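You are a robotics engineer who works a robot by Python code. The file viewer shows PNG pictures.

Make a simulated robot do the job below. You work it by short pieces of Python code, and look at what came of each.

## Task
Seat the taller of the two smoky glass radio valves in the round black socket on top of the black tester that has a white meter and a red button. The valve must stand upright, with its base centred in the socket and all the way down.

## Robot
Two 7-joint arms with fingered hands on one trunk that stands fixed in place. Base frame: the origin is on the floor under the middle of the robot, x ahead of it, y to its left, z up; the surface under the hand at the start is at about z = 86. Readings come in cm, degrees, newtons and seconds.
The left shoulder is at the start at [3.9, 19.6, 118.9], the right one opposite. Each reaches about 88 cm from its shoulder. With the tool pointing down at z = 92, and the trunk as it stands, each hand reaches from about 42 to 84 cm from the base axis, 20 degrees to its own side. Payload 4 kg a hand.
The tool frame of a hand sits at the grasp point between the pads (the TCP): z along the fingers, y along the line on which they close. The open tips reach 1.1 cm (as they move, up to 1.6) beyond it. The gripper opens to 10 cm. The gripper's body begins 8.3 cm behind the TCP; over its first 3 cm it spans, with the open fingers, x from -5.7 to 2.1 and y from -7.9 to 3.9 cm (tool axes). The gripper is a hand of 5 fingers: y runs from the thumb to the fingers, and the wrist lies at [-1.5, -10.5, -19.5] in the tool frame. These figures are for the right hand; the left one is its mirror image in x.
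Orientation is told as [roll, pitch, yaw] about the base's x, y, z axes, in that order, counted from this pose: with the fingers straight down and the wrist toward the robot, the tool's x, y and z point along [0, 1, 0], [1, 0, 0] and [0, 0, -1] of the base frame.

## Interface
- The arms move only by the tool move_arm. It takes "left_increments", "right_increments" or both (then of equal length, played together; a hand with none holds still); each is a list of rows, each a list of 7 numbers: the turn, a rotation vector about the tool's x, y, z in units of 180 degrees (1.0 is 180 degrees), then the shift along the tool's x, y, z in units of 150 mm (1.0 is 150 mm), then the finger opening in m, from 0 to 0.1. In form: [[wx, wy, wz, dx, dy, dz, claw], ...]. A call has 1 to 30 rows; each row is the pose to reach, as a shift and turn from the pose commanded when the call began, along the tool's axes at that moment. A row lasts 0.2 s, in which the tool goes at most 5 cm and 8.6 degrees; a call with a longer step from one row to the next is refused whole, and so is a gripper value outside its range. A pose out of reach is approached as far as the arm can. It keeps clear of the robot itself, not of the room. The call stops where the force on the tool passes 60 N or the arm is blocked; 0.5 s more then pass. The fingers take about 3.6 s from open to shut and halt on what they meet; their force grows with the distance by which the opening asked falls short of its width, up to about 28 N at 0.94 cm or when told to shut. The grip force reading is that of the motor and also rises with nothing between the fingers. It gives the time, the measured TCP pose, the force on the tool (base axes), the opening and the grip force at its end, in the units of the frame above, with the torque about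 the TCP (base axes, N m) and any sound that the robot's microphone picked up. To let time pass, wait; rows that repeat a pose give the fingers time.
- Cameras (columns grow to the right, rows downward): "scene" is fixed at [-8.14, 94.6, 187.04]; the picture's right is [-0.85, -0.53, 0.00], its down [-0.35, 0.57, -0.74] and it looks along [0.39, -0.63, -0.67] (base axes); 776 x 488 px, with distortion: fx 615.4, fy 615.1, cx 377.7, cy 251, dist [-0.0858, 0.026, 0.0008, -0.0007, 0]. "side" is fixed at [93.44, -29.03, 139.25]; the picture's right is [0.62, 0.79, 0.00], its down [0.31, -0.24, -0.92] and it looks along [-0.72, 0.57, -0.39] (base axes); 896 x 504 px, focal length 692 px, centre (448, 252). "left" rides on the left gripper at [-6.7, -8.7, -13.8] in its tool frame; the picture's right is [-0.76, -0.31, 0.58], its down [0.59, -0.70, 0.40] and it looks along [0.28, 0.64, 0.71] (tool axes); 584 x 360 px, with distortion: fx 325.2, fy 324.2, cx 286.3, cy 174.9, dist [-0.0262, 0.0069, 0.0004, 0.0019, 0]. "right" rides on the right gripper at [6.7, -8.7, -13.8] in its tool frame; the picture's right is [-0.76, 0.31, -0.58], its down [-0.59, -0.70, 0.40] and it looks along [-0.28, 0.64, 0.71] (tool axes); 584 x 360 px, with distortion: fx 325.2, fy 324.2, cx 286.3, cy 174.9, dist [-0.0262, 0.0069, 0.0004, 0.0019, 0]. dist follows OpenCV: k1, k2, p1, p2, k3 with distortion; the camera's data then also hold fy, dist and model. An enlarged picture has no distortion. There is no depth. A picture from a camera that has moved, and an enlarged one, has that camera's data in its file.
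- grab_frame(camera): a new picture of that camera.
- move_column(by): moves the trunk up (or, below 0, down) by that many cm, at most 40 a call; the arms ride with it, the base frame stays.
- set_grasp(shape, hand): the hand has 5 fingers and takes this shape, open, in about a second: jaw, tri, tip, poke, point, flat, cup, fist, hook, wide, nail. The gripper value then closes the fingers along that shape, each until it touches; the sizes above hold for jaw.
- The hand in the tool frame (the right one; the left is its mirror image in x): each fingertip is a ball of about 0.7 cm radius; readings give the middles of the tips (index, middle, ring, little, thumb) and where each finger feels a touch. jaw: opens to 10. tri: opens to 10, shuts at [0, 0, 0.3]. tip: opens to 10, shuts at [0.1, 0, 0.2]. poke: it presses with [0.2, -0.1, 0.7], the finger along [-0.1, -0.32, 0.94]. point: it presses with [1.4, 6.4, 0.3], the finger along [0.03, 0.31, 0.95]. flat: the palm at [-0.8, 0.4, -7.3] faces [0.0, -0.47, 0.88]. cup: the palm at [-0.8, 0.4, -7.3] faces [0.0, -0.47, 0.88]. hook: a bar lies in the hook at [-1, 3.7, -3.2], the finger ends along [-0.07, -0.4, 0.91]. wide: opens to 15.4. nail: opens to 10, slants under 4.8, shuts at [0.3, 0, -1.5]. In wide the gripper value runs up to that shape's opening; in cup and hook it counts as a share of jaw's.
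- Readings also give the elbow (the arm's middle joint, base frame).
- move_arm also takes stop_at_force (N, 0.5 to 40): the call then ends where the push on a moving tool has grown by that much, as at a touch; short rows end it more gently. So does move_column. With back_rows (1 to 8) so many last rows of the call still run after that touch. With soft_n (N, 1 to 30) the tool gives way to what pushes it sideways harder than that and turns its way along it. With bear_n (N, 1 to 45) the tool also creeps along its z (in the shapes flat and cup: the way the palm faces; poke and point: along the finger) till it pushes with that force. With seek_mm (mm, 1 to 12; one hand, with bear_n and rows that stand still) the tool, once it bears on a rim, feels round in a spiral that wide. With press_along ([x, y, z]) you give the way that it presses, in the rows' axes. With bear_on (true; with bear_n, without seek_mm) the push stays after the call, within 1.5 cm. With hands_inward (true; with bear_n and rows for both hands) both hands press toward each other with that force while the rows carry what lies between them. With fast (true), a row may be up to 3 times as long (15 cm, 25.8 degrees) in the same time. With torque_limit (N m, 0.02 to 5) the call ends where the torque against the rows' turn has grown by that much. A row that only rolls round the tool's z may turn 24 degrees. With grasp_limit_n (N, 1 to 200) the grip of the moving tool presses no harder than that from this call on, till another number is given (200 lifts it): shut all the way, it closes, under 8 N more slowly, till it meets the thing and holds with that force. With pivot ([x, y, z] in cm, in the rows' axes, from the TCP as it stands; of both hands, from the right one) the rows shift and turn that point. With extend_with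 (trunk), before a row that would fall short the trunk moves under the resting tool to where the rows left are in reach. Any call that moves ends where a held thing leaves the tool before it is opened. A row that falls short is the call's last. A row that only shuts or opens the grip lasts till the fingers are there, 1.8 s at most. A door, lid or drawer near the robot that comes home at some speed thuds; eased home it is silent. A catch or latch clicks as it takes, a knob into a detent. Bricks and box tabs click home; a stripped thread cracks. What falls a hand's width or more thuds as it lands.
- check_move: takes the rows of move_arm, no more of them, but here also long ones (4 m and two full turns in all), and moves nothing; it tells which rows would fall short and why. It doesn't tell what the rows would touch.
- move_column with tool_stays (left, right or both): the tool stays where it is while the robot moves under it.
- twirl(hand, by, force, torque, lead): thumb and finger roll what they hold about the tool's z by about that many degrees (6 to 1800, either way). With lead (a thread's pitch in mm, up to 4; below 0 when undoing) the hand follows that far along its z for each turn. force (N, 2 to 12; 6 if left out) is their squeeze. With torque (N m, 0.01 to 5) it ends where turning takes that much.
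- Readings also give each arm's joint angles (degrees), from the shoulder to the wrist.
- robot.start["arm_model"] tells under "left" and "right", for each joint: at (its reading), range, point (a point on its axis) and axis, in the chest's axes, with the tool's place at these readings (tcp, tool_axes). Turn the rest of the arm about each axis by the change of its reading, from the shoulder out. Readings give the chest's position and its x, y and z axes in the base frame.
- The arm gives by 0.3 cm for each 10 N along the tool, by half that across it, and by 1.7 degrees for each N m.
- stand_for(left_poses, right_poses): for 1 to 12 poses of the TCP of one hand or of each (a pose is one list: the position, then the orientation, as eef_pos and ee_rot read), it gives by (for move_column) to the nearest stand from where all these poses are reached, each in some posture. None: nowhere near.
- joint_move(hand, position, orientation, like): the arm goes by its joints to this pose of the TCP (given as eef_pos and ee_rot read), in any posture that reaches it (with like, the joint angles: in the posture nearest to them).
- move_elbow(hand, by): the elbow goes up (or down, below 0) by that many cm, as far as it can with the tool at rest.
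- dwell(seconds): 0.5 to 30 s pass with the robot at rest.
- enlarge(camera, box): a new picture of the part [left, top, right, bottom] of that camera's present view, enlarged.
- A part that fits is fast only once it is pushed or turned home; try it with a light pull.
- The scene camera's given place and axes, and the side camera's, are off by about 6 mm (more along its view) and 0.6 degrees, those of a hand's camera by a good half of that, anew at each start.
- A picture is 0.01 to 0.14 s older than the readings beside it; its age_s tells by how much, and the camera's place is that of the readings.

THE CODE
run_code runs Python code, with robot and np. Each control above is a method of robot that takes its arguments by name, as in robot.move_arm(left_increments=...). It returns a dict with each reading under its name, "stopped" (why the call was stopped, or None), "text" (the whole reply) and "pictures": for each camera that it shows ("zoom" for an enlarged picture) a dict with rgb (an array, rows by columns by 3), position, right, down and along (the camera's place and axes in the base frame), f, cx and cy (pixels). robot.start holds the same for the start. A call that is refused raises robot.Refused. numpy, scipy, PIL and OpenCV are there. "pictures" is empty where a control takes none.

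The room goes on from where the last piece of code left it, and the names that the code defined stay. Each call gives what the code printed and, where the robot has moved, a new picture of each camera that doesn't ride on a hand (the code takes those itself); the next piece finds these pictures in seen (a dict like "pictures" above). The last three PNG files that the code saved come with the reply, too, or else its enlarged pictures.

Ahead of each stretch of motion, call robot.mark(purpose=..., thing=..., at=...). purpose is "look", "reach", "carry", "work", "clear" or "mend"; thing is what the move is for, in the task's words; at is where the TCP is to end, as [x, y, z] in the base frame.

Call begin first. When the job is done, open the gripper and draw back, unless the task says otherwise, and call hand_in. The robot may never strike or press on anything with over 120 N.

Request:
begin()

```text
The code runs in /workdir/runs/start0.
t: 0.0
left_eef_pos: [42.15, 46.08, 121.23]
left_ee_rot: [0.0, 0.0, -0.1]
left_ft_force: [0.4, 0.3, 0.5]
left_moment: [0.02, 0.0, 0.02]
left_finger_gap: 9.98
left_finger_force: 0.0
left_shape: jaw
left_fingertips: [[-0.56, 5.47, -0.05], [1.1, 5.67, 0.38], [2.77, 5.84, 0.02], [4.34, 5.27, -2.08], [0.06, -5.79, 0.34]]
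left_joint angles: [56.9, 80.1, -6.9, 105.0, 83.1, -101.5, 16.3]
left_elbow: [10.79, 53.35, 117.19]
right_eef_pos: [51.67, 5.75, 125.3]
right_ee_rot: [0.0, 0.0, -0.1]
right_ft_force: [0.3, -0.7, -0.9]
right_moment: [0.01, -0.01, 0.02]
right_finger_gap: 9.99
right_finger_force: 0.1
right_shape: jaw
right_fingertips: [[0.56, 5.48, -0.04], [-1.17, 5.69, 0.45], [-2.76, 5.8, -0.02], [-4.34, 5.3, -2.14], [0.02, -5.83, 0.29]]
right_joint angles: [121.4, 14.4, -80.5, 89.6, -99.1, 97.0, -106.1]
right_elbow: [33.99, -25.07, 135.25]
trunk travel left (down, up): [-38.7, 36.0]
chest position: [2.01, -0.05, 119.02]
chest axes: [[0.9979, 0.0003, -0.0651], [-0.0004, 1.0, -0.0002], [0.0651, 0.0002, 0.9979]]
at 0 s; pictures: scene, side
```

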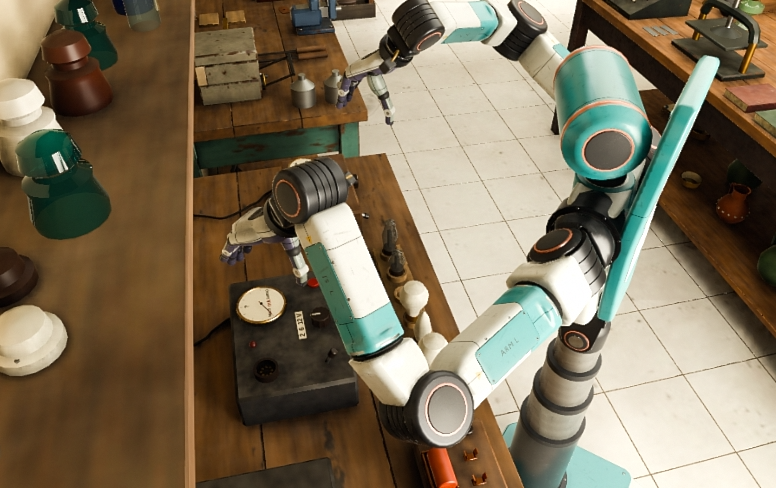

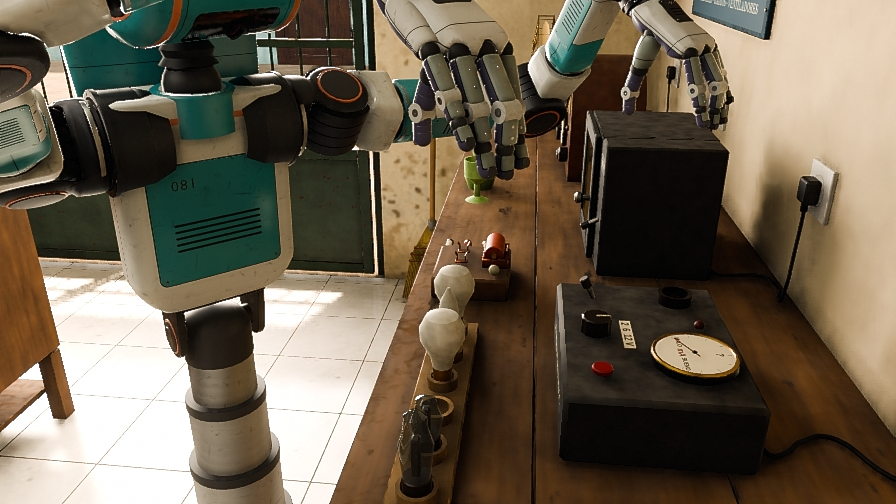

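```python
from PIL import Image
import cv2, json
print(robot.start.keys())
for k,v in robot.start['pictures'].items():
    print(k,{a:b for a,b in v.items() if a!='rgb'})
print(robot.start['arm_model'])
def save(p,name):
    Image.fromarray(np.asarray(p['rgb']).astype(np.uint8)).save(name)
z1=robot.enlarge(camera='scene',box=[350,190,460,340]); save(z1['pictures']['zoom'],'z1.png')
z2=robot.enlarge(camera='side',box=[360,360,500,504]); save(z2['pictures']['zoom'],'z2.png')
z3=robot.enlarge(camera='scene',box=[220,260,370,430]); save(z3['pictures']['zoom'],'z3.png')
print(z1['text']); print({a:b for a,b in z1['pictures']['zoom'].items() if a!='rgb'})
```

```text
dict_keys(['stopped', 'text', 't', 'left_eef_pos', 'left_ee_rot', 'left_ft_force', 'left_moment', 'left_finger_gap', 'left_finger_force', 'left_shape', 'left_fingertips', 'left_joint angles', 'left_elbow', 'right_eef_pos', 'right_ee_rot', 'right_ft_force', 'right_moment', 'right_finger_gap', 'right_finger_force', 'right_shape', 'right_fingertips', 'right_joint angles', 'right_elbow', 'trunk travel left (down, up)', 'chest position', 'chest axes', 'pictures', 'arm_model'])
scene {'position': array([ -8.14,  94.6 , 187.04]), 'right': array([-0.8499, -0.5269,  0.    ]), 'down': array([-0.353 ,  0.5693, -0.7425]), 'along': array([ 0.3913, -0.6311, -0.6698]), 'f': 615.4, 'cx': 377.7, 'cy': 251.0, 'fy': 615.1, 'dist': array([-0.0858,  0.026 ,  0.0008, -0.0007,  0.    ]), 'model': 'radial', 'age_s': 0.125}
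right {'position': array([ 43.02,  12.37, 139.01]), 'right': array([ 0.3083, -0.7566,  0.5766]), 'down': array([-0.7024, -0.5899, -0.3983]), 'along': array([ 0.6414, -0.2823, -0.7133]), 'f': 325.2, 'cx': 286.3, 'cy': 174.9, 'fy': 324.2, 'dist': array([-0.0262,  0.0069,  0.0004,  0.0019,  0.    ]), 'model': 'radial', 'age_s': 0.136}
left {'position': array([ 33.62,  39.34, 134.96]), 'right': array([-0.3077, -0.7569, -0.5766]), 'down': array([-0.7033,  0.5891, -0.398 ]), 'along': array([ 0.6409,  0.2831, -0.7136]), 'f': 325.2, 'cx': 286.3, 'cy': 174.9, 'fy': 324.2, 'dist': array([-0.0262,  0.0069,  0.0004,  0.0019,  0.    ]), 'model': 'radial', 'age_s': 0.134}
side {'position': array([ 93.44, -29.03, 139.25]), 'right': array([0.6194, 0.7851, 0.    ]), 'down': array([ 0.3056, -0.2411, -0.9211]), 'along': array([-0.7232,  0.5705, -0.3892]), 'f': 692.4, 'cx': 448.0, 'cy': 252.0, 'age_s': 0.136}
{'left': {'at': [56.88, 80.08, -6.89, 105.03, 83.14, -101.54, 16.32], 'range': [[-66.0, 170.0], [-23.0, 147.0], [-147.0, 147.0], [2.0, 144.0], [-164.0, 164.0], [-115.0, 115.0], [-172.0, 172.0]], 'point': [[1.95, 12.5, 0.03], [1.95, 19.6, 0.03], [3.44, 29.74, -0.94], [8.85, 53.34, -0.86], [15.68, 53.43, 7.23], [28.21, 47.49, 23.72], [31.8, 47.49, 19.55]], 'axis': [[0.0, -1.0, -0.0002], [0.546, -0.0001, 0.8378], [-0.1443, -0.9851, 0.0939], [0.7538, -0.1709, -0.6345], [-0.5817, 0.2755, -0.7653], [-0.2133, -0.9596, -0.1833], [-0.6526, 0.0004, 0.7577]], 'slides': [False, False, False, False, False, False, False], 'tcp': [39.98, 45.99, 4.95], 'tool_axes': [[0.0005, 1.0, -0.0001], [0.9979, -0.0005, 0.0653], [0.0653, -0.0001, -0.9979]]}, 'right': {'at': [121.44, 14.44, -80.48, 89.62, -99.09, 97.03, -106.13], 'range': [[-66.0, 170.0], [-23.0, 147.0], [-147.0, 147.0], [2.0, 144.0], [-164.0, 164.0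], [-115.0, 115.0], [-172.0, 172.0]], 'point': [[1.95, -12.54, 0.03], [1.95, -19.64, 0.02], [10.46, -22.21, 5.23], [30.68, -25.29, 18.19], [34.5, -16.41, 22.49], [37.27, 4.13, 28.37], [40.86, 4.13, 24.2]], 'axis': [[0.0, -1.0, -0.0002], [0.5219, 0.0002, -0.853], [0.8261, -0.2494, 0.5054], [-0.5499, -0.1603, 0.8197], [0.1289, 0.9534, 0.2729], [-0.7279, 0.2779, -0.6268], [0.6526, 0.0002, -0.7577]], 'slides': [False, False, False, False, False, False, False], 'tcp': [49.04, 5.64, 9.6], 'tool_axes': [[-0.0001, 1.0, 0.0002], [0.9979, 0.0001, 0.0651], [0.0651, 0.0002, -0.9979]]}}
3.24 times; it has an f, cx and cy of its own
{'position': array([ -8.14,  94.6 , 187.04]), 'right': array([-0.8499, -0.5269,  0.    ]), 'down': array([-0.353 ,  0.5693, -0.7425]), 'along': array([ 0.3913, -0.6311, -0.6698]), 'f': 1993.1, 'cx': 299.1, 'cy': 198.1, 'age_s': 0.125}
at 0 s; pictures: z1.png, z2.png, z3.png
```

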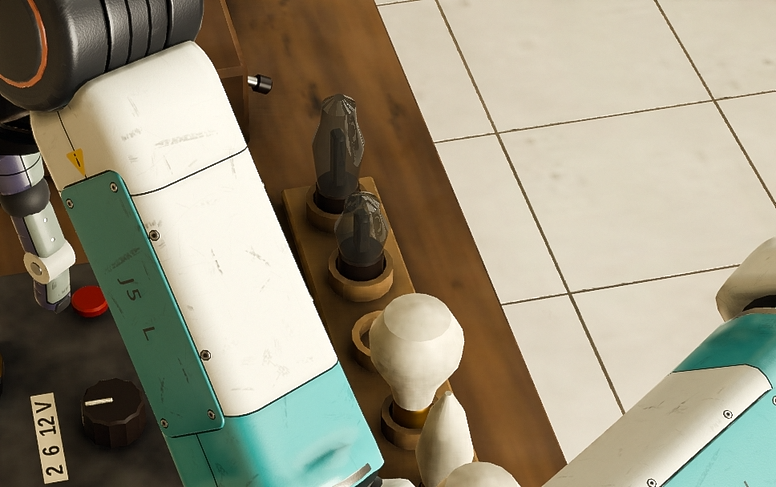

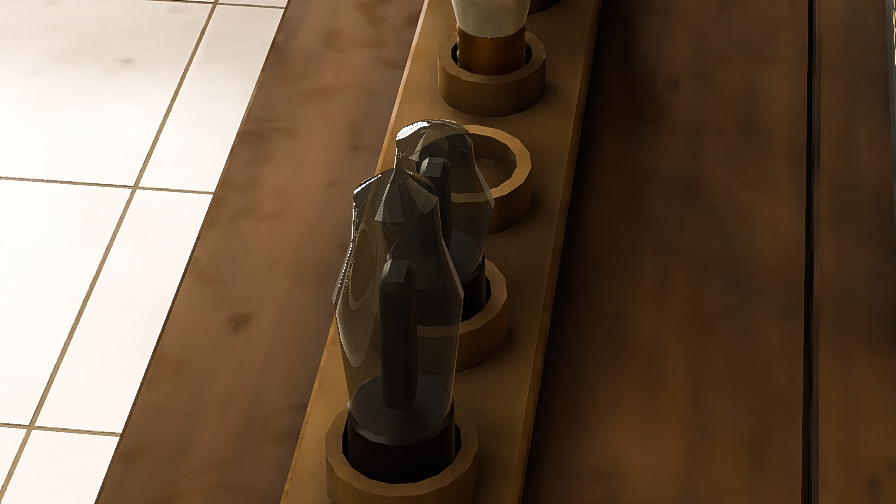

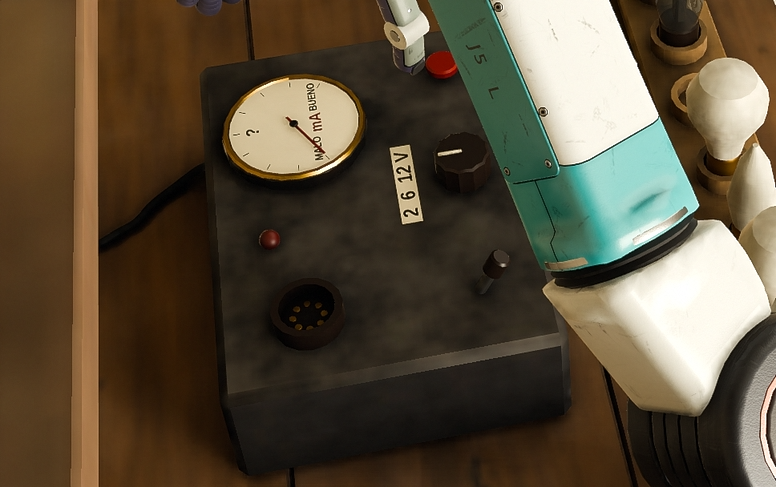

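```python
S=robot.start['pictures']
save(S['left'],'l.png'); save(S['right'],'r.png')
zs=robot.enlarge(camera='scene',box=[215,335,315,400])['pictures']['zoom']; save(zs,'zs.png')
print({a:b for a,b in zs.items() if a!='rgb'})
```

```text
{'position': array([ -8.14,  94.6 , 187.04]), 'right': array([-0.8499, -0.5269,  0.    ]), 'down': array([-0.353 ,  0.5693, -0.7425]), 'along': array([ 0.3913, -0.6311, -0.6698]), 'f': 4521.6, 'cx': 1222.5, 'cy': -618.5, 'age_s': 0.125}
at 0 s; pictures: l.png, r.png, zs.png
```

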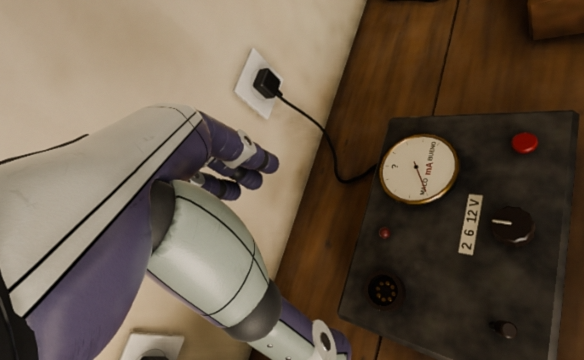

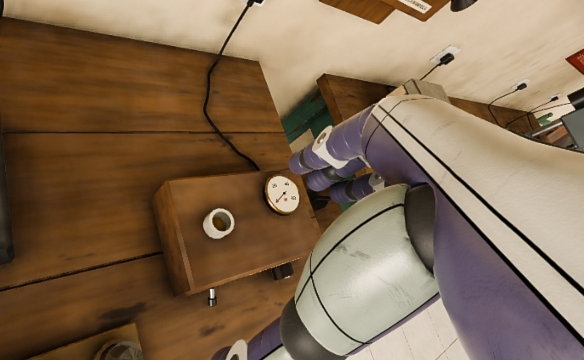

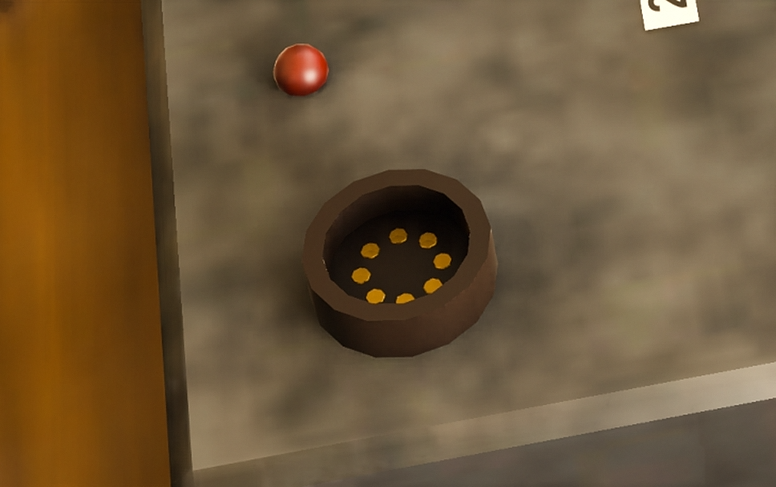

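```python
zs2=robot.enlarge(camera='side',box=[630,270,730,336])['pictures']['zoom']; save(zs2,'zs2.png')
zs3=robot.enlarge(camera='left',box=[335,220,445,320])['pictures']['zoom']; save(zs3,'zs3.png')
zv1=robot.enlarge(camera='scene',box=[360,210,430,290])['pictures']['zoom']; save(zv1,'zv1.png')
for z in (zs2,zs3,zv1): print({a:b for a,b in z.items() if a!='rgb'}, z['rgb'].shape)
```

```text
{'position': array([ 93.44, -29.03, 139.25]), 'right': array([0.6194, 0.7851, 0.    ]), 'down': array([ 0.3056, -0.2411, -0.9211]), 'along': array([-0.7232,  0.5705, -0.3892]), 'f': 5287.1, 'cx': -1323.6, 'cy': -137.5, 'age_s': 0.136} (504, 896, 3)
{'position': array([ 33.62,  39.34, 134.96]), 'right': array([-0.3077, -0.7569, -0.5766]), 'down': array([-0.7033,  0.5891, -0.398 ]), 'along': array([ 0.6409,  0.2831, -0.7136]), 'f': 1152.7, 'cx': -77.4, 'cy': -160.6, 'age_s': 0.134} (359, 584, 3)
{'position': array([ -8.14,  94.6 , 187.04]), 'right': array([-0.8499, -0.5269,  0.    ]), 'down': array([-0.353 ,  0.5693, -0.7425]), 'along': array([ 0.3913, -0.6311, -0.6698]), 'f': 3745.9, 'cx': 282.6, 'cy': 249.7, 'age_s': 0.125} (487, 776, 3)
at 0 s; pictures: zs2.png, zs3.png, zv1.png
```

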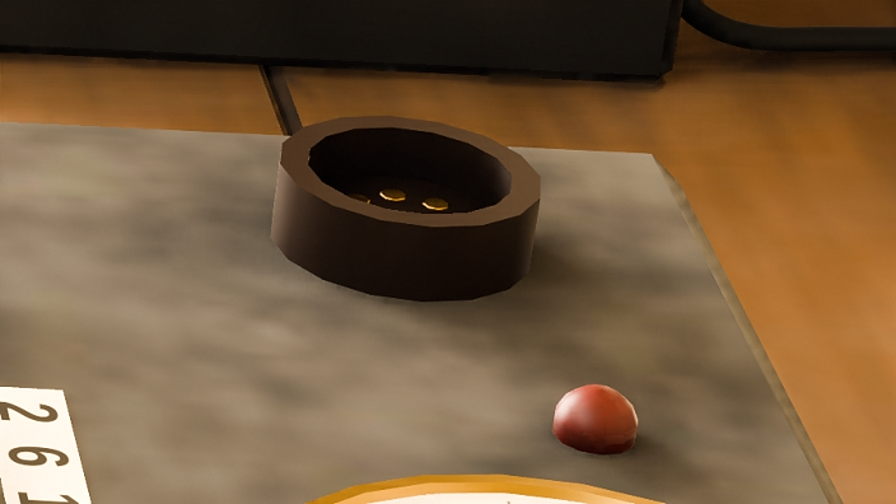

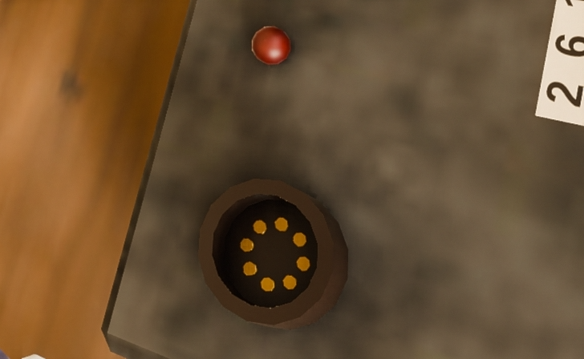

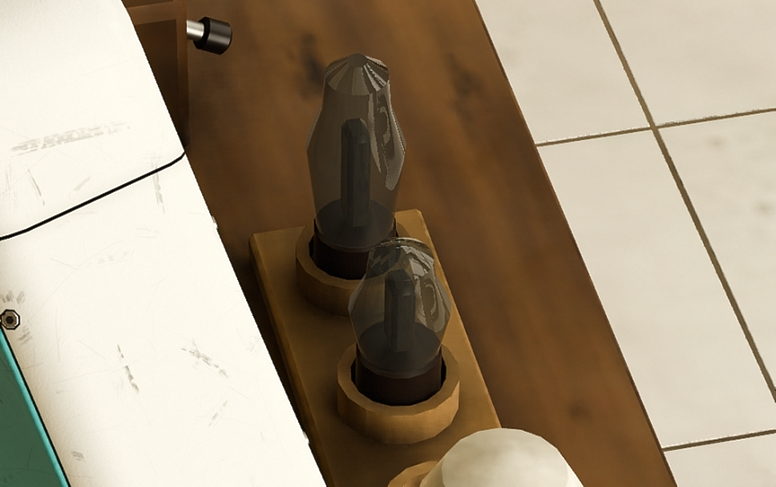

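```python
def ray(p,u,v):
    if 'dist' in p and p.get('dist') is not None:
        K=np.array([[p['f'],0,p['cx']],[0,p.get('fy',p['f']),p['cy']],[0,0,1]])
        x,y=cv2.undistortPoints(np.array([[[u,v]]],float),K,np.array(p['dist']))[0,0]
    else:
        x=(u-p['cx'])/p['f']; y=(v-p['cy'])/p['f']
    d=x*np.array(p['right'])+y*np.array(p['down'])+np.array(p['along'])
    return np.array(p['position'],float),d/np.linalg.norm(d)
def proj(p,X):
    X=np.atleast_2d(X)-np.array(p['position'])
    c=np.stack([X@p['right'],X@p['down'],X@p['along']],1)
    if 'dist' in p and p.get('dist') is not None:
        K=np.array([[p['f'],0,p['cx']],[0,p.get('fy',p['f']),p['cy']],[0,0,1]])
        return cv2.projectPoints(c,np.zeros(3),np.zeros(3),K,np.array(p['dist']))[0][:,0]
    return np.stack([c[:,0]/c[:,2]*p['f']+p['cx'],c[:,1]/c[:,2]*p['f']+p['cy']],1)
def tri(obs):
    A=np.zeros((3,3));b=np.zeros(3);R=[ray(*o) for o in obs]
    for o,d in R:
        M=np.eye(3)-np.outer(d,d);A+=M;b+=M@o
    X=np.linalg.solve(A,b)
    return X,[round(float(np.linalg.norm(np.cross(X-o,d))),2) for o,d in R]
def onz(p,u,v,z):
    o,d=ray(p,u,v); return o+d*(z-o[2])/d[2]
np.set_printoptions(precision=2,suppress=True)
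Z1=z1['pictures']['zoom'];Z2=z2['pictures']['zoom'];Z3=z3['pictures']['zoom']
print('socket',tri([(zs,398,244),(zs2,411,171),(zs3,265.5,251)]))
print('socket',tri([(zs,398,244),(zs2,411,171)]))
print('lamp',tri([(zs,301,69),(zs2,595,424),(zs3,271,45)]))
print('tall top',tri([(zv1,357,60),(Z2,396,170)]))
print('tall ring',tri([(zv1,354,255),(Z2,402,444)]))
print('short top',tri([(zv1,402,245),(Z2,432,123)]))
print('short ring',tri([(zv1,398,373),(Z2,440,295)]))
za=robot.enlarge(camera='side',box=[560,265,760,395])['pictures']['zoom']; save(za,'za.png')
zb=robot.enlarge(camera='left',box=[360,110,584,260])['pictures']['zoom']; save(zb,'zb.png')
zc=robot.enlarge(camera='right',box=[40,260,240,360])['pictures']['zoom']; save(zc,'zc.png')
```

```text
socket (array([44.89, 48.48, 97.34]), [0.94, 0.75, 0.77])
socket (array([45.42, 47.69, 97.21]), [0.6, 0.6])
lamp (array([51.18, 44.99, 96.08]), [1.07, 0.73, 0.92])
tall top (array([46.8 ,  2.52, 99.33]), [0.97, 0.97])
tall ring (array([46.8 ,  2.51, 89.67]), [0.97, 0.97])
short top (array([41.93,  7.35, 96.17]), [0.95, 0.95])
short ring (array([42.03,  7.38, 89.71]), [1.03, 1.03])
at 0 s; pictures: za.png, zb.png, zc.png
```

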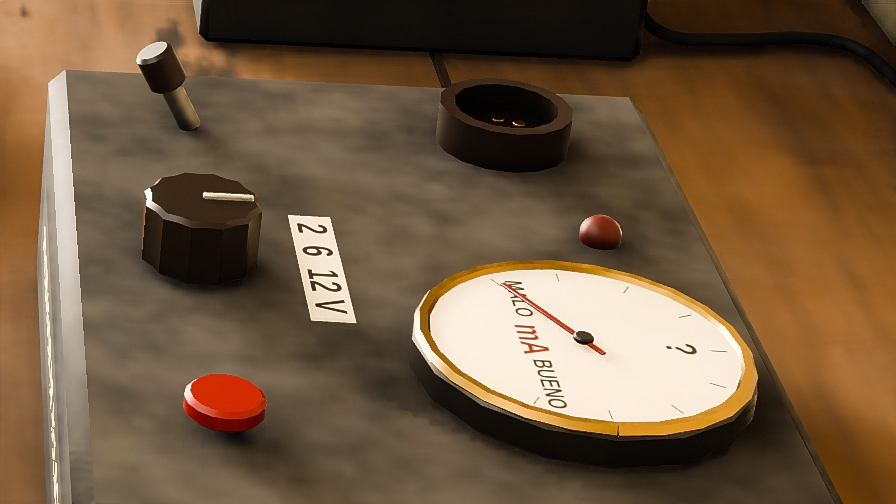

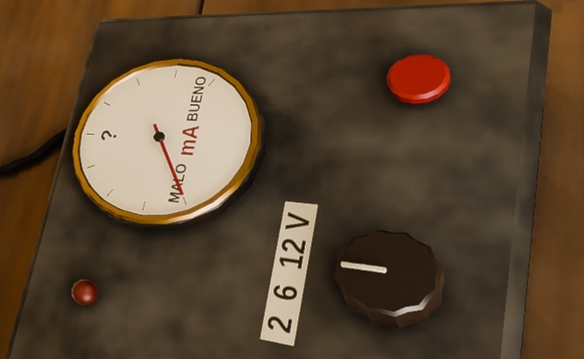

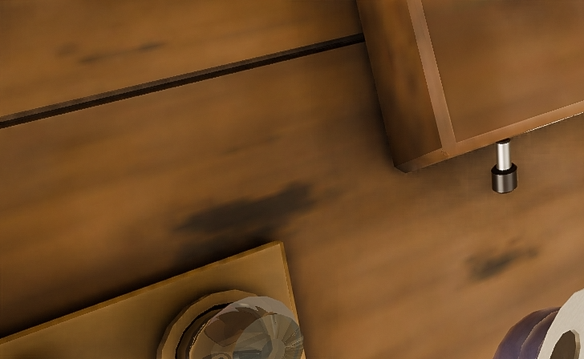

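```python
from scipy.spatial.transform import Rotation as Rot
R0=np.array([[0,1,0],[1,0,0],[0,0,-1]],float).T
def Rtool(rpy): return Rot.from_euler('xyz',rpy,degrees=True).as_matrix()@R0
def tips(r,h):
    return np.array(r[h+'_eef_pos'])+np.array(r[h+'_fingertips'])@Rtool(r[h+'_ee_rot']).T
st=robot.start
TL=tips(st,'left');TR=tips(st,'right');print(TL,TR)
def draw(p,pts,name,rad=0.7):
    im=np.ascontiguousarray(np.asarray(p['rgb']).astype(np.uint8)).copy()
    for X in np.atleast_2d(pts):
        u,v=proj(p,X)[0]; d=(X-p['position'])@p['along']
        cv2.circle(im,(int(round(u)),int(round(v))),max(1,int(rad*p['f']/d)),(0,255,0),1); cv2.circle(im,(int(round(u)),int(round(v))),1,(0,255,0),-1)
    Image.fromarray(im).save(name)
h1=robot.enlarge(camera='side',box=[390,100,550,190])['pictures']['zoom']; draw(h1,TR,'h1.png')
h2=robot.enlarge(camera='side',box=[600,60,750,144])['pictures']['zoom']; draw(h2,TL,'h2.png')
h3=robot.enlarge(camera='scene',box=[205,215,335,296])['pictures']['zoom']; draw(h3,TL,'h3.png')
```

```text
[[ 47.62  45.51 121.28]
 [ 47.82  47.17 120.85]
 [ 47.99  48.84 121.21]
 [ 47.43  50.41 123.31]
 [ 36.36  46.15 120.89]] [[ 57.15   6.3  125.34]
 [ 57.36   4.57 124.85]
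 [ 57.47   2.98 125.32]
 [ 56.96   1.4  127.44]
 [ 45.84   5.78 125.01]]
at 0 s; pictures: h1.png, h2.png, h3.png
```

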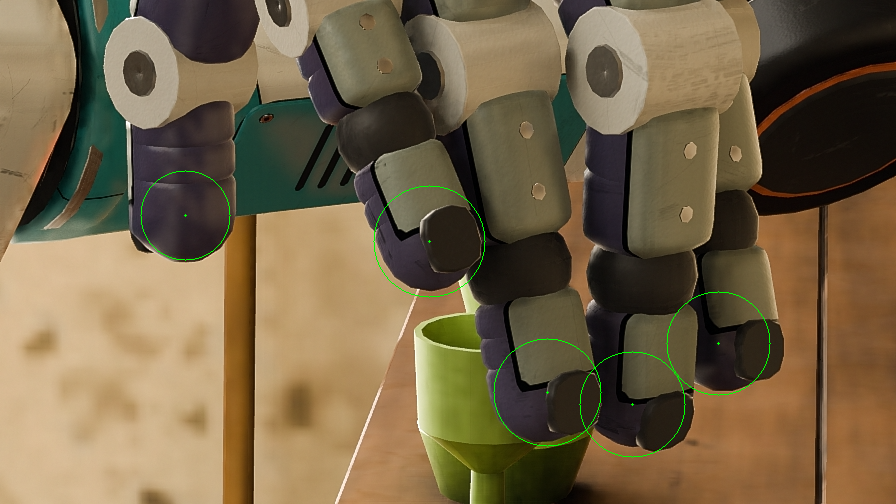

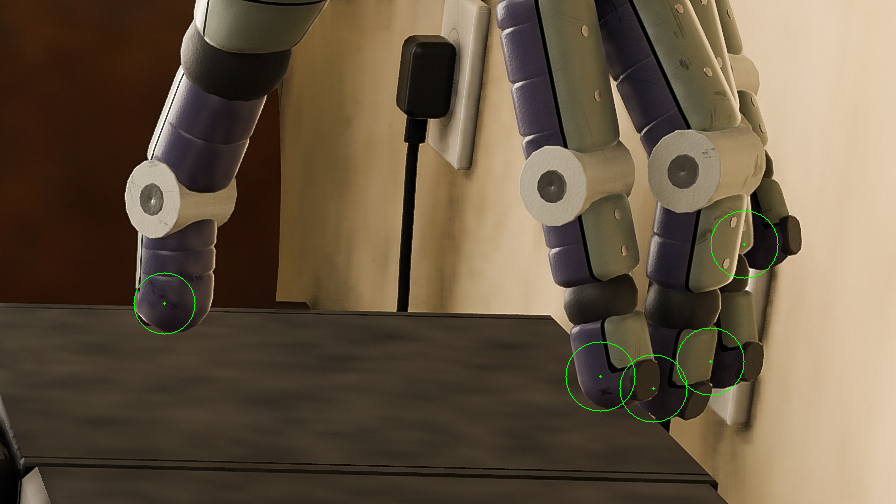

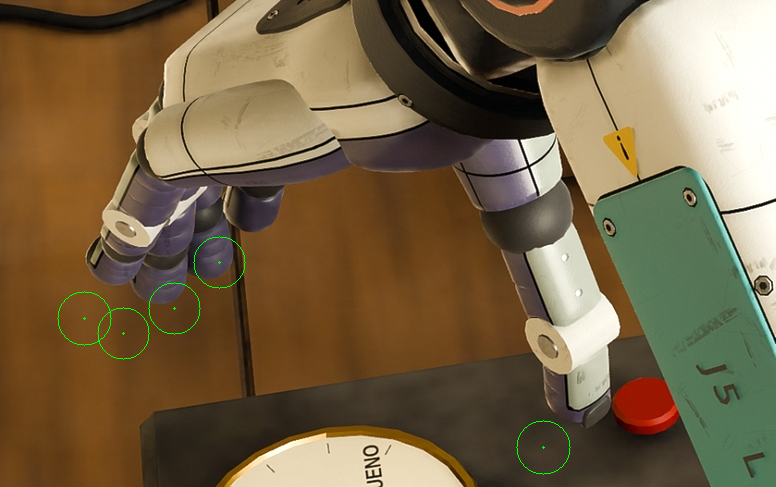

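```python
h4=robot.enlarge(camera='scene',box=[305,55,435,136])['pictures']['zoom']; draw(h4,TR,'h4.png')
h5=robot.enlarge(camera='left',box=[170,120,310,210])['pictures']['zoom']; draw(h5,TL[:4],'h5.png')
zd=robot.enlarge(camera='scene',box=[220,270,360,365])['pictures']['zoom']; save(zd,'zd.png')
```

```text
at 0 s; pictures: h4.png, h5.png, zd.png
```

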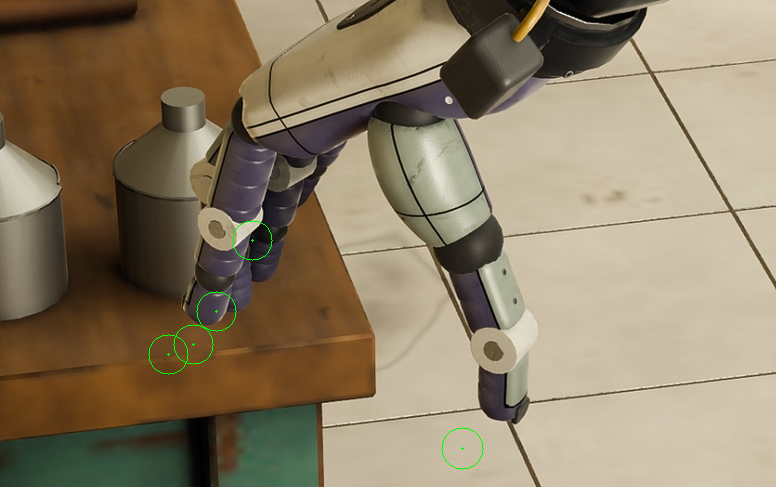

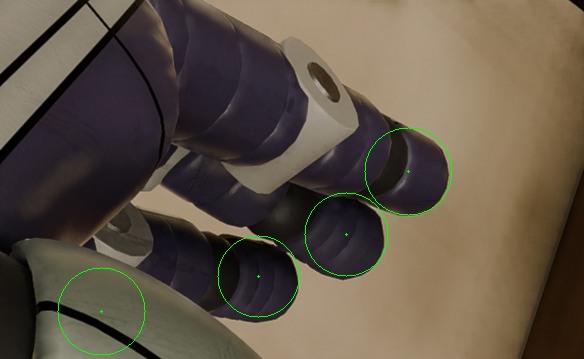

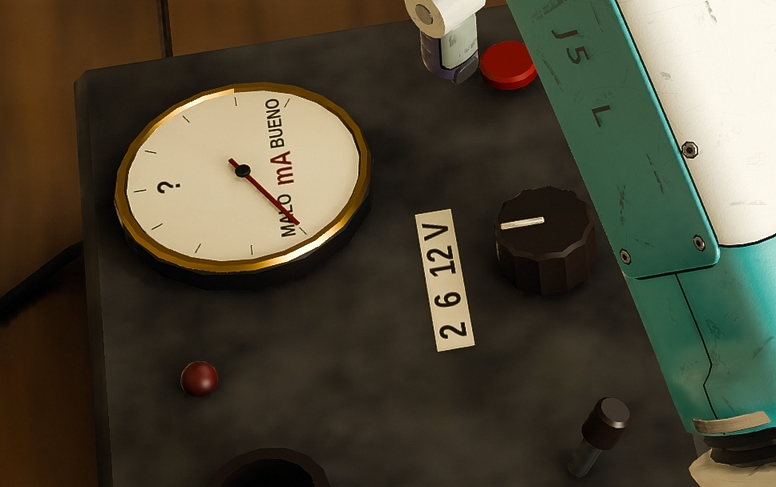

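```python
from scipy.optimize import least_squares
for p in (zs,zv1,zd,h3,h4,Z1,Z3): p['cam']='scene'
for p in (zs2,za,h1,h2,Z2): p['cam']='side'
for p in (zs3,zb,h5): p['cam']='left'
zc['cam']='right'
CAMS=['scene','side','left','right']
corr={c:np.zeros(6) for c in CAMS}
def fix(p,c=None):
    c=corr[p['cam']] if c is None else c
    Rc=np.stack([p['right'],p['down'],p['along']],1)
    q=dict(p); q['position']=np.array(p['position'])+Rc@c[:3]
    Rn=Rc@Rot.from_rotvec(np.radians(c[3:])).as_matrix()
    q['right'],q['down'],q['along']=Rn.T
    return q
known=[(h1,TR[4],186,214),(h1,TR[0],722,340),(h1,TR[1],634,399),(h1,TR[2],548,393),(h1,TR[3],431,237),
(h2,TL[4],175,299),(h2,TL[0],607,373),(h2,TL[1],667,384),(h2,TL[2],722,358),(h2,TL[3],762,236),
(h3,TL[4],574,398),(h3,TL[0],254,205),(h3,TL[1],211,252),(h3,TL[2],162,277),(h3,TL[3],115,259),
(h4,TR[4],501,400),(h4,TR[0],205,304),
(h5,TL[0],405,172),(h5,TL[1],343,238),(h5,TL[2],257,281)]
pts={'l1':[(zd,415,215),(za,356,323),(zb,286,201)],'l2':[(zd,452,209),(za,311,320),(zb,318,205)],
'l3':[(zd,474,345),(za,288,215),(zb,294,346)],'l4':[(zd,438,351),(za,331,217),(zb,260,340)],
'hub':[(zd,242,170),(za,584,336),(zb,159,136)],'btn':[(zd,508,61),(za,225,395),(zb,418,76)],
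'k1':[(zd,543,220),(za,204,195),(zb,386,270)],'k2':[(zd,501,224),(za,253,197),(zb,341,264)],
'tog':[(zd,612,412),(za,153,51)],'sock':[(zs,398,244),(zs2,411,171),(zs3,265.5,251)],
'lamp':[(zs,301,69),(zs2,595,424),(zs3,271,45)],
'floor':[(zs,401.5,268.5),(zs3,274.7,254.5)],
'ttop':[(zv1,357,60),(Z2,396,170),(zc,272,343)],'tring':[(zv1,354,255),(Z2,402,444)],
'stop':[(zv1,402,245),(Z2,432,123)],'rc':[(zv1,250,236),(zc,282,241)],'wk':[(zv1,213,35),(zc,504,178)]}
def bundle(extra=None):
    names=list(pts)
    x0=np.concatenate([np.concatenate([corr[c] for c in CAMS])]+[tri([(fix(p),u,v) for p,u,v in pts[n]])[0] for n in names])
    def res(x):
        C={c:x[6*i:6*i+6] for i,c in enumerate(CAMS)}; P={n:x[24+3*i:27+3*i] for i,n in enumerate(names)}
        r=[]
        for c in CAMS:
            s=1 if c in('scene','side') else .55
            r+=list(C[c]/(s*np.array([.5,.5,.8,.5,.5,.5])))
        for p,X,u,v in known:
            q=fix(p,C[p['cam']]); d=(X-q['position'])@q['along']
            r+=list((proj(q,X)[0]-[u,v])*d/q['f']/0.1)
        for n in names:
            for p,u,v in pts[n]:
                q=fix(p,C[p['cam']]); d=(P[n]-q['position'])@q['along']
                r+=list((proj(q,P[n])[0]-[u,v])*d/q['f']/(0.12 if n in('ttop','tring','stop','rc','wk') else 0.05))
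        r+=[(P[a][2]-P['l1'][2])/0.03 for a in('l2','l3','l4')]
        r+=list((P['ttop']-P['tring'])[:2]/0.15)+list((P['sock']-P['floor'])[:2]/0.02)
        return np.array(r)
    s=least_squares(res,x0,loss='soft_l1')
    for i,c in enumerate(CAMS): corr[c]=s.x[6*i:6*i+6]; print(c,corr[c])
    cov=np.linalg.inv(s.jac.T@s.jac)
    P={n:s.x[24+3*i:27+3*i] for i,n in enumerate(names)}
    for i,n in enumerate(names): print(n,P[n],np.sqrt(np.diag(cov)[24+3*i:27+3*i]),tri([(fix(p),u,v) for p,u,v in pts[n]])[1])
    print('rms',np.sqrt(np.mean(s.fun**2)))
    return P
P=bundle()
zv2=robot.enlarge(camera='side',box=[370,405,470,504])['pictures']['zoom']; zv2['cam']='side'
def boost(p,name,g=0.55,scale=1,crop=None):
    im=(np.asarray(p['rgb'])/255.)**g*255
    im=im.astype(np.uint8)
    if crop: im=im[crop[1]:crop[3],crop[0]:crop[2]]
    if scale!=1: im=cv2.resize(im,None,fx=scale,fy=scale,interpolation=cv2.INTER_CUBIC)
    Image.fromarray(im).save(name)
boost(zv2,'zv2.png'); boost(zv1,'zv1b.png',scale=3,crop=(260,40,460,330))
```

```text
scene [-0.1   0.05 -0.24 -0.74 -0.45 -0.46]
side [ 0.19  0.07  0.36  0.11 -0.24  0.2 ]
left [ 0.07  0.02 -0.56  0.27  0.05  0.07]
right [ 0.12 -0.1   0.12  0.23  0.08 -0.  ]
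l1 [49.42 34.87 95.11] [0.11 0.09 0.11] [0.01, 0.0, 0.01]
l2 [48.41 33.89 95.11] [0.11 0.09 0.11] [0.04, 0.02, 0.03]
l3 [43.5  38.83 95.11] [0.1  0.09 0.11] [0.01, 0.0, 0.01]
l4 [44.47 39.84 95.11] [0.11 0.09 0.11] [0.04, 0.04, 0.03]
hub [55.64 37.58 96.52] [0.11 0.09 0.11] [0.02, 0.01, 0.02]
btn [50.69 26.98 96.16] [0.11 0.09 0.11] [0.02, 0.02, 0.01]
k1 [43.65 34.04 97.54] [0.1  0.08 0.11] [0.02, 0.01, 0.02]
k2 [44.79 35.16 97.59] [0.1  0.09 0.11] [0.04, 0.03, 0.04]
tog [35.82 40.39 98.04] [0.11 0.09 0.11] [0.04, 0.04]
sock [44.68 49.22 96.5 ] [0.1  0.09 0.11] [0.01, 0.05, 0.04]
lamp [51.04 45.68 95.25] [0.1  0.1  0.11] [0.02, 0.0, 0.01]
floor [44.68 49.22 95.52] [0.1  0.09 0.13] [0.0, 0.0]
ttop [46.43  3.76 98.41] [0.15 0.14 0.16] [0.04, 0.03, 0.07]
tring [46.39  3.73 88.62] [0.16 0.15 0.2 ] [0.01, 0.01]
stop [41.51  8.54 95.29] [0.16 0.16 0.17] [0.02, 0.02]
rc [51.2   3.57 87.1 ] [0.21 0.25 0.36] [0.06, 0.06]
wk [58.47 -4.84 88.3 ] [0.29 0.36 0.47] [0.04, 0.04]
rms 0.4259873956707347
at 0 s; pictures: zv2.png, zv1b.png
```

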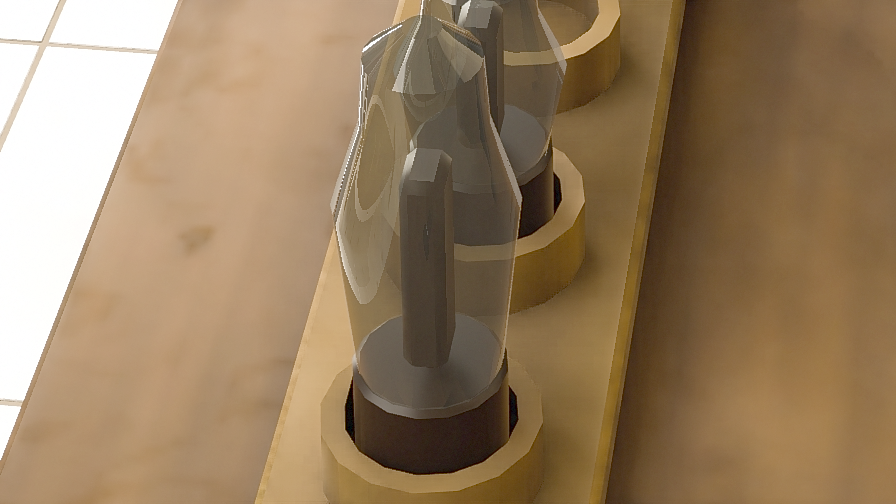

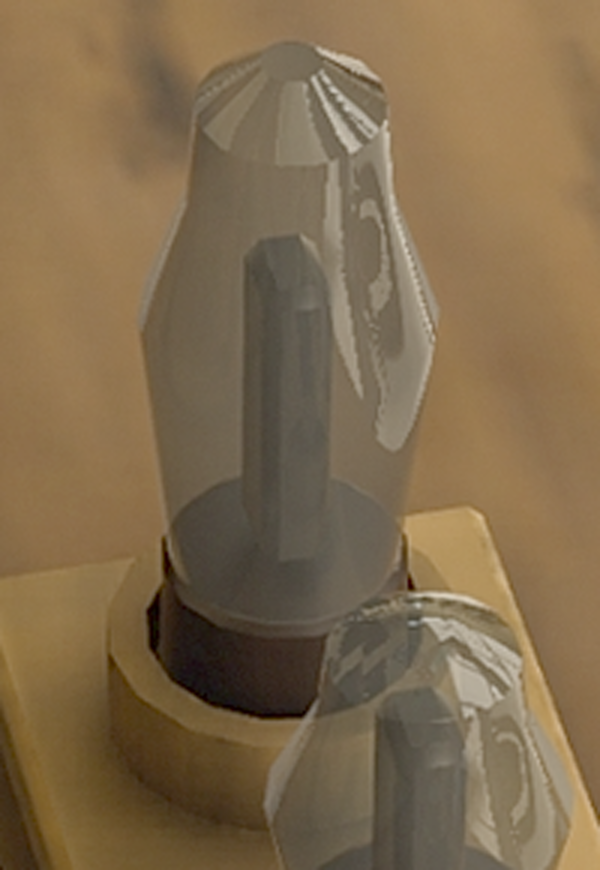

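```python
V=np.array([46.41,3.74])
def sil(p,u,v,xy):
    o,d=ray(fix(p),u,v); t=((xy-o[:2])@d[:2])/(d[:2]@d[:2]); X=o+t*d
    return round(float(np.linalg.norm(X[:2]-xy)),2), round(float(X[2]),2)
for a,b in [((362,50),(484,44)),((359,115),(491,112)),((331,208),(522,198)),((353,372),(508,362))]:
    print(sil(zv2,*a,V),sil(zv2,*b,V))
for a,b in [((193,112),(388,105)),((186,205),(396,195)),((139,328),(439,318)),((163,560),(407,550))]:
    print(sil(zv1,260+a[0]/3,40+a[1]/3,V),sil(zv1,260+b[0]/3,40+b[1]/3,V))
for uv in [(323,250),(470,222),(400,185),(385,304)]:
    print(np.linalg.norm(onz(fix(zs),*uv,96.5)-P['sock']))
# bulbs
scn=dict(S['scene']);scn['cam']='scene';sid=dict(S['side']);sid['cam']='side'
print('bulb1',tri([(fix(Z1),415,316),(fix(sid),441,314)]))
print('candle',tri([(fix(Z1),449,392),(fix(sid),448,288)]))
print('bulb3',tri([(fix(scn),435,340),(fix(sid),454,269)]))
for uv in [(596,275),(712,279)]: print('blackbox foot',onz(fix(sid),*uv,86))
for uv,uv0 in [((604,147),(596,275)),((728,150),(712,279))]: print(sil(sid,*uv,onz(fix(sid),*uv0,86)[:2]))
for uv in [(780,290),(896,420)]: print('wall foot',onz(fix(sid),*uv,86))
AM=st['arm_model']
def fk(h,q,r=st):
    m=AM[h]; pts_=np.array(m['point']+[m['tcp']]); ax=np.array(m['axis']); T=np.array(m['tool_axes']).T
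    for i in range(7):
        Rr=Rot.from_rotvec(ax[i]/np.linalg.norm(ax[i])*np.radians(q[i]-m['at'][i])).as_matrix()
        pts_[i+1:]=(pts_[i+1:]-pts_[i])@Rr.T+pts_[i]; ax[i+1:]=ax[i+1:]@Rr.T; T=Rr@T
    C=np.array(r['chest axes']).T
    return pts_@C.T+r['chest position'],C@T
print(fk('left',AM['left']['at']))
def ik(h,pos,Rt,q0,r=st):
    lo,hi=np.array(AM[h]['range']).T
    def f(q):
        p,T=fk(h,q,r); return np.concatenate([p[-1]-pos,30*Rot.from_matrix(T@Rt.T).as_rotvec(),0.002*(q-q0),0.1*((q-(lo+hi)/2)/((hi-lo)/2))**4])
    s=least_squares(f,np.clip(q0,lo+.1,hi-.1),bounds=(lo,hi)); return s.x,np.linalg.norm(s.fun[:6])
q0=np.array(AM['left']['at'])
for yaw in (0,-15,-30,-45,-60):
    for pos in ([46.4,3.7,96.5],[44.7,49.2,105],[44.7,49.2,110]):
        q,e=ik('left',np.array(pos),Rtool([0,0,yaw]),q0); p,_=fk('left',q); print(yaw,pos,q.round(0),round(e,2),'elbow',p[3],'wrist',p[5])
```

```text
(1.2, 97.74) (1.17, 97.76)
(1.3, 96.21) (1.28, 96.15)
(1.92, 94.04) (1.87, 94.08)
(1.61, 89.92) (1.53, 89.99)
(1.2, 97.59) (1.21, 97.76)
(1.27, 96.08) (1.34, 96.3)
(1.85, 94.04) (1.92, 94.3)
(1.52, 90.09) (1.6, 90.34)
1.8000212329492324
1.8266737801495052
1.8052032754731315
1.7584264972360062
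bulb1 (array([31.62, 18.49, 97.87]), [0.13, 0.13])
candle (array([26.7 , 23.3 , 98.26]), [0.03, 0.03])
bulb3 (array([21.61, 28.3 , 97.91]), [0.11, 0.11])
blackbox foot [19.35 63.41 86.  ]
blackbox foot [33.54 78.35 86.  ]
(0.49, 109.83)
(0.67, 109.68)
wall foot [43.47 83.51 86.  ]
wall foot [71.42 59.2  86.  ]
(array([[  3.95,  12.45, 118.92],
       [  3.95,  19.55, 118.92],
       [  5.37,  29.69, 117.85],
       [ 10.76,  53.29, 117.58],
       [ 18.11,  53.39, 125.2 ],
       [ 31.69,  47.45, 140.84],
       [ 35.  ,  47.45, 136.45],
       [ 42.21,  45.95, 121.35]]), array([[ 0.,  1.,  0.],
       [ 1., -0., -0.],
       [-0.,  0., -1.]]))
0 [46.4, 3.7, 96.5] [  58.   28.  -58.  127.   32. -109.   69.] 0.0 elbow [ 30.64  33.33 102.05] wrist [ 35.88   5.19 116.  ]
0 [44.7, 49.2, 105] [ 13.  63.  26. 108.  66. -93.   5.] 0.0 elbow [  8.95  50.71 105.09] wrist [ 34.18  50.69 124.5 ]
0 [44.7, 49.2, 110] [ 21.  69.  21. 106.  71. -95.   7.] 0.0 elbow [  9.93  51.97 108.92] wrist [ 34.18  50.69 129.5 ]
-15 [46.4, 3.7, 96.5] [  55.   31.  -53.  127.   36. -100.   53.] 0.0 elbow [ 29.07  34.94 101.06] wrist [ 36.62   7.87 116.  ]
-15 [44.7, 49.2, 105] [ 15.  64.  25. 102.  75. -92. -11.] 0.0 elbow [  9.37  50.89 105.68] wrist [ 34.93  53.36 124.5 ]
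-15 [44.7, 49.2, 110] [ 23.  70.  20. 100.  80. -94.  -9.] 0.0 elbow [ 10.25  52.06 109.43] wrist [ 34.93  53.36 129.5 ]
-30 [46.4, 3.7, 96.5] [ 53.  33. -49. 126.  44. -92.  37.] 0.0 elbow [ 27.94  36.3  100.73] wrist [ 38.04  10.25 116.  ]
-30 [44.7, 49.2, 105] [ 47.  95. -38.  96. 113. -62. -32.] 0.0 elbow [  4.7   53.89 121.58] wrist [ 36.34  55.75 124.5 ]
-30 [44.7, 49.2, 110] [ 27.  72.  13.  93.  90. -94. -24.] 0.0 elbow [ 10.62  52.42 111.04] wrist [ 36.34  55.75 129.5 ]
-45 [46.4, 3.7, 96.5] [ 52.  34. -46. 123.  54. -86.  21.] 0.0 elbow [ 27.39  37.18 100.85] wrist [ 40.02  12.19 116.  ]
-45 [44.7, 49.2, 105] [ 25.  70.  10.  88.  95. -94. -42.] 0.0 elbow [ 10.81  51.98 109.54] wrist [ 38.32  57.69 124.5 ]
-45 [44.7, 49.2, 110] [ 38.  75.  -1.  86. 100. -95. -40.] 0.0 elbow [ 11.32  52.75 113.39] wrist [ 38.32  57.69 129.5 ]
-60 [46.4, 3.7, 96.5] [ 52.  35. -44. 118.  64. -83.   3.] 0.0 elbow [ 27.45  37.38 101.12] wrist [ 42.43  13.56 116.  ]
-60 [44.7, 49.2, 105] [ 38.  72.  -5.  81. 103. -98. -58.] 0.0 elbow [ 12.43  52.15 111.68] wrist [ 40.73  59.06 124.5 ]
-60 [44.7, 49.2, 110] [  51.   73.  -13.   78.  104. -104.  -55.] 0.0 elbow [ 13.94  52.12 113.78] wrist [ 40.73  59.06 129.5 ]
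at 0 s; pictures: none, as the robot has not moved
```

```python
def show(r,h='left'):
    print('stopped:',r['stopped'],'t',r['t'])
    for k in r:
        if k.startswith(h) or k in('chest position','right_eef_pos') or (k not in st and k not in('text','pictures')): print(' ',k,r[k])
robot.mark(purpose='reach',thing='the taller smoky glass radio valve',at=[46.4,3.6,97.0])
r=robot.move_column(by=15,tool_stays='left'); show(r)
r=robot.set_grasp(shape='tri',hand='left'); show(r)
def rows_abs(r,poses,h='left'):
    p0=np.array(r[h+'_eef_pos']);Ra=Rtool(r[h+'_ee_rot']);out=[]
    for pos,Rt,g in poses:
        w=Rot.from_matrix(Ra.T@Rt).as_rotvec()/np.pi
        d=Ra.T@(np.array(pos)-p0)/15
        out.append([float(x) for x in (*w,*d,g)])
    return out
def bez(ctrl,n,ease=True):
    ctrl=np.array(ctrl,float); t=np.linspace(0,1,400)[:,None,None]; c=np.repeat(ctrl[None],400,0)
    while c.shape[1]>1: c=c[:,:-1]*(1-t)+c[:,1:]*t
    c=c[:,0]; L=np.r_[0,np.cumsum(np.linalg.norm(np.diff(c,axis=0),axis=1))]
    s=np.arange(1,n+1)/n
    if ease: s=(1-np.cos(np.pi*s))/2
    return np.stack([np.interp(s*L[-1],L,c[:,i]) for i in range(3)],1),s
def path(r,ctrl,rpy,n,g0,g1,h='left',ease=True):
    pp,s=bez([r[h+'_eef_pos']]+list(ctrl),n,ease)
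    Ra=Rtool(r[h+'_ee_rot']); w=Rot.from_matrix(Ra.T@Rtool(rpy)).as_rotvec()
    return rows_abs(r,[(p,Ra@Rot.from_rotvec(w*k).as_matrix(),g0+(g1-g0)*(i+1)/n) for i,(p,k) in enumerate(zip(pp,s))],h)
rows=path(r,[[45,15,112],[46.3,3.5,108],[46.3,3.5,101.5]],[0,0,-25],19,0.1,0.052)
print(robot.check_move(left_increments=rows)['text'])
```

```text
stopped: None t 4.3
  left_eef_pos [42.26, 46.19, 121.22]
  left_ee_rot [-0.1, 0.0, 0.0]
  left_ft_force [-0.8, -0.4, 0.4]
  left_moment [-0.02, 0.01, -0.01]
  left_finger_gap 9.98
  left_finger_force 0.2
  left_shape jaw
  left_fingertips [[-0.56, 5.47, -0.05], [1.1, 5.67, 0.38], [2.77, 5.84, 0.02], [4.34, 5.27, -2.08], [0.06, -5.79, 0.34]]
  left_joint angles [9.2, 64.1, 25.8, 114.2, 67.2, -94.5, 11.5]
  left_elbow [7.15, 51.1, 120.76]
  right_eef_pos [51.49, 5.68, 140.27]
  chest position [0.5, 0.02, 133.91]
stopped: None t 5.2
  left_eef_pos [42.21, 46.06, 121.17]
  left_ee_rot [0.0, 0.1, 0.0]
  left_ft_force [0.6, 0.2, 0.0]
  left_moment [0.0, 0.0, -0.03]
  left_finger_gap 9.98
  left_finger_force 0.0
  left_shape tri
  left_fingertips [[-0.81, 5.46, 0.02], [0.89, 5.66, 0.41], [2.37, -1.47, -3.57], [3.49, -1.36, -4.17], [0.06, -5.79, 0.34]]
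  left_joint angles [9.5, 64.3, 25.4, 114.2, 67.3, -94.4, 11.6]
  left_elbow [7.28, 51.02, 120.89]
  right_eef_pos [51.84, 5.83, 140.21]
  chest position [0.54, 0.05, 133.83]
every row is in reach
left fingertips at the last pose, as now bent (base frame): [[51.0, 0.4, 101.6], [51.9, 1.8, 101.2], [46.0, 6.2, 105.2], [46.5, 7.2, 105.8], [41.1, 5.9, 101.3]]
at 5 s; pictures: scene, side
```

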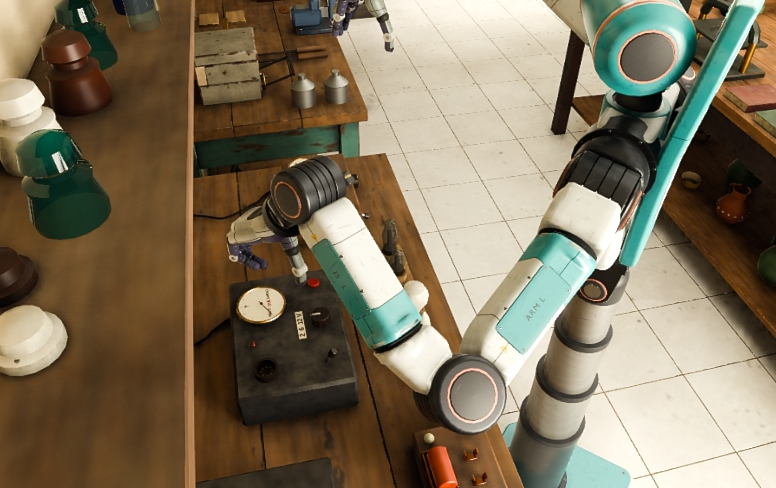

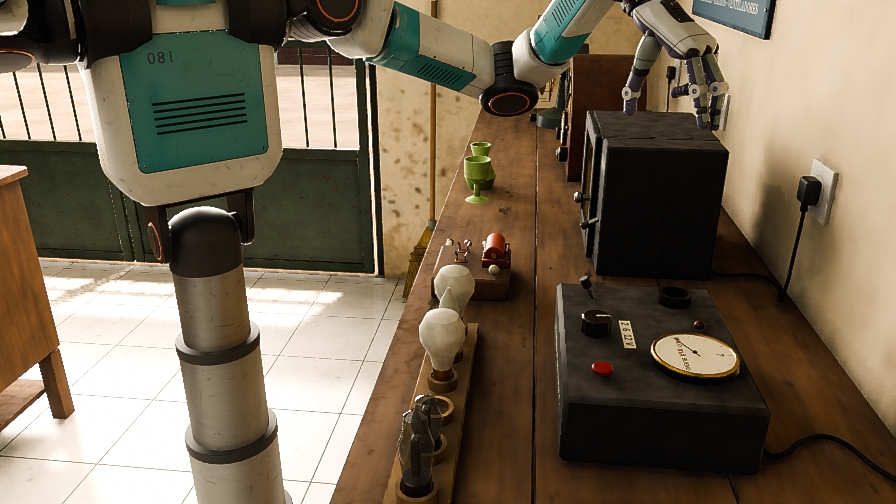

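```python
rows=path(r,[[45,15,112],[46.35,3.72,108],[46.35,3.72,100.8]],[0,0,-25],19,0.1,0.05)
r=robot.move_arm(left_increments=rows); show(r)
def zoom(cam,box):
    z=robot.enlarge(camera=cam,box=[int(b) for b in box])['pictures']['zoom']; z['cam']=cam; return z
def circ(c,rad,n=48):
    a=np.linspace(0,2*np.pi,n); return np.array(c)+rad*np.stack([np.cos(a),np.sin(a),0*a],1)
def over(p,name,circles=(),balls=(),g=0.7,scale=1):
    q=fix(p); im=((np.asarray(p['rgb'])/255.)**g*255).astype(np.uint8).copy()
    if scale!=1: im=cv2.resize(im,None,fx=scale,fy=scale,interpolation=cv2.INTER_CUBIC)
    for c,rad in circles:
        for u,v in proj(q,circ(c,rad))*scale: cv2.circle(im,(int(round(u)),int(round(v))),1,(0,255,255),-1)
    for X in balls:
        u,v=proj(q,X)[0]*scale; d=(X-q['position'])@q['along']; cv2.circle(im,(int(round(u)),int(round(v))),int(0.7*q['f']/d*scale),(0,255,0),1)
    Image.fromarray(im).save(name)
prof=[([*V,98.4],0.33),([*V,97.74],1.2),([*V,94.06],1.9),([*V,89.95],1.57)]
a1=zoom('side',[330,340,510,504]); over(a1,'a1.png',prof,tips(r,'left')[[0,1,4]])
a2=zoom('left',[230,170,430,330]); over(a2,'a2.png',prof,tips(r,'left')[[0,1,4]],scale=2)
rA=r
```

```text
stopped: None t 10.1
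  left_eef_pos [46.44, 3.51, 100.91]
  left_ee_rot [0.0, 0.0, -25.0]
  left_ft_force [-0.8, 0.4, 0.4]
  left_moment [-0.01, 0.02, 0.03]
  left_finger_gap 4.88
  left_finger_force 0.1
  left_shape tri
  left_fingertips [[-0.77, 3.23, 0.43], [0.85, 3.21, 0.45], [2.31, -1.73, -4.1], [3.27, -1.56, -4.89], [-0.08, -3.28, 0.29]]
  left_joint angles [32.2, 27.5, -45.1, 118.8, 26.3, -84.7, 30.7]
  left_elbow [20.65, 33.56, 108.48]
  right_eef_pos [51.63, 5.73, 140.44]
  left joints allow a turn about the tool's z of [210.0, -50.0]
  chest position [0.54, -0.06, 134.01]
at 10 s; pictures: scene, side, a1.png, a2.png
```

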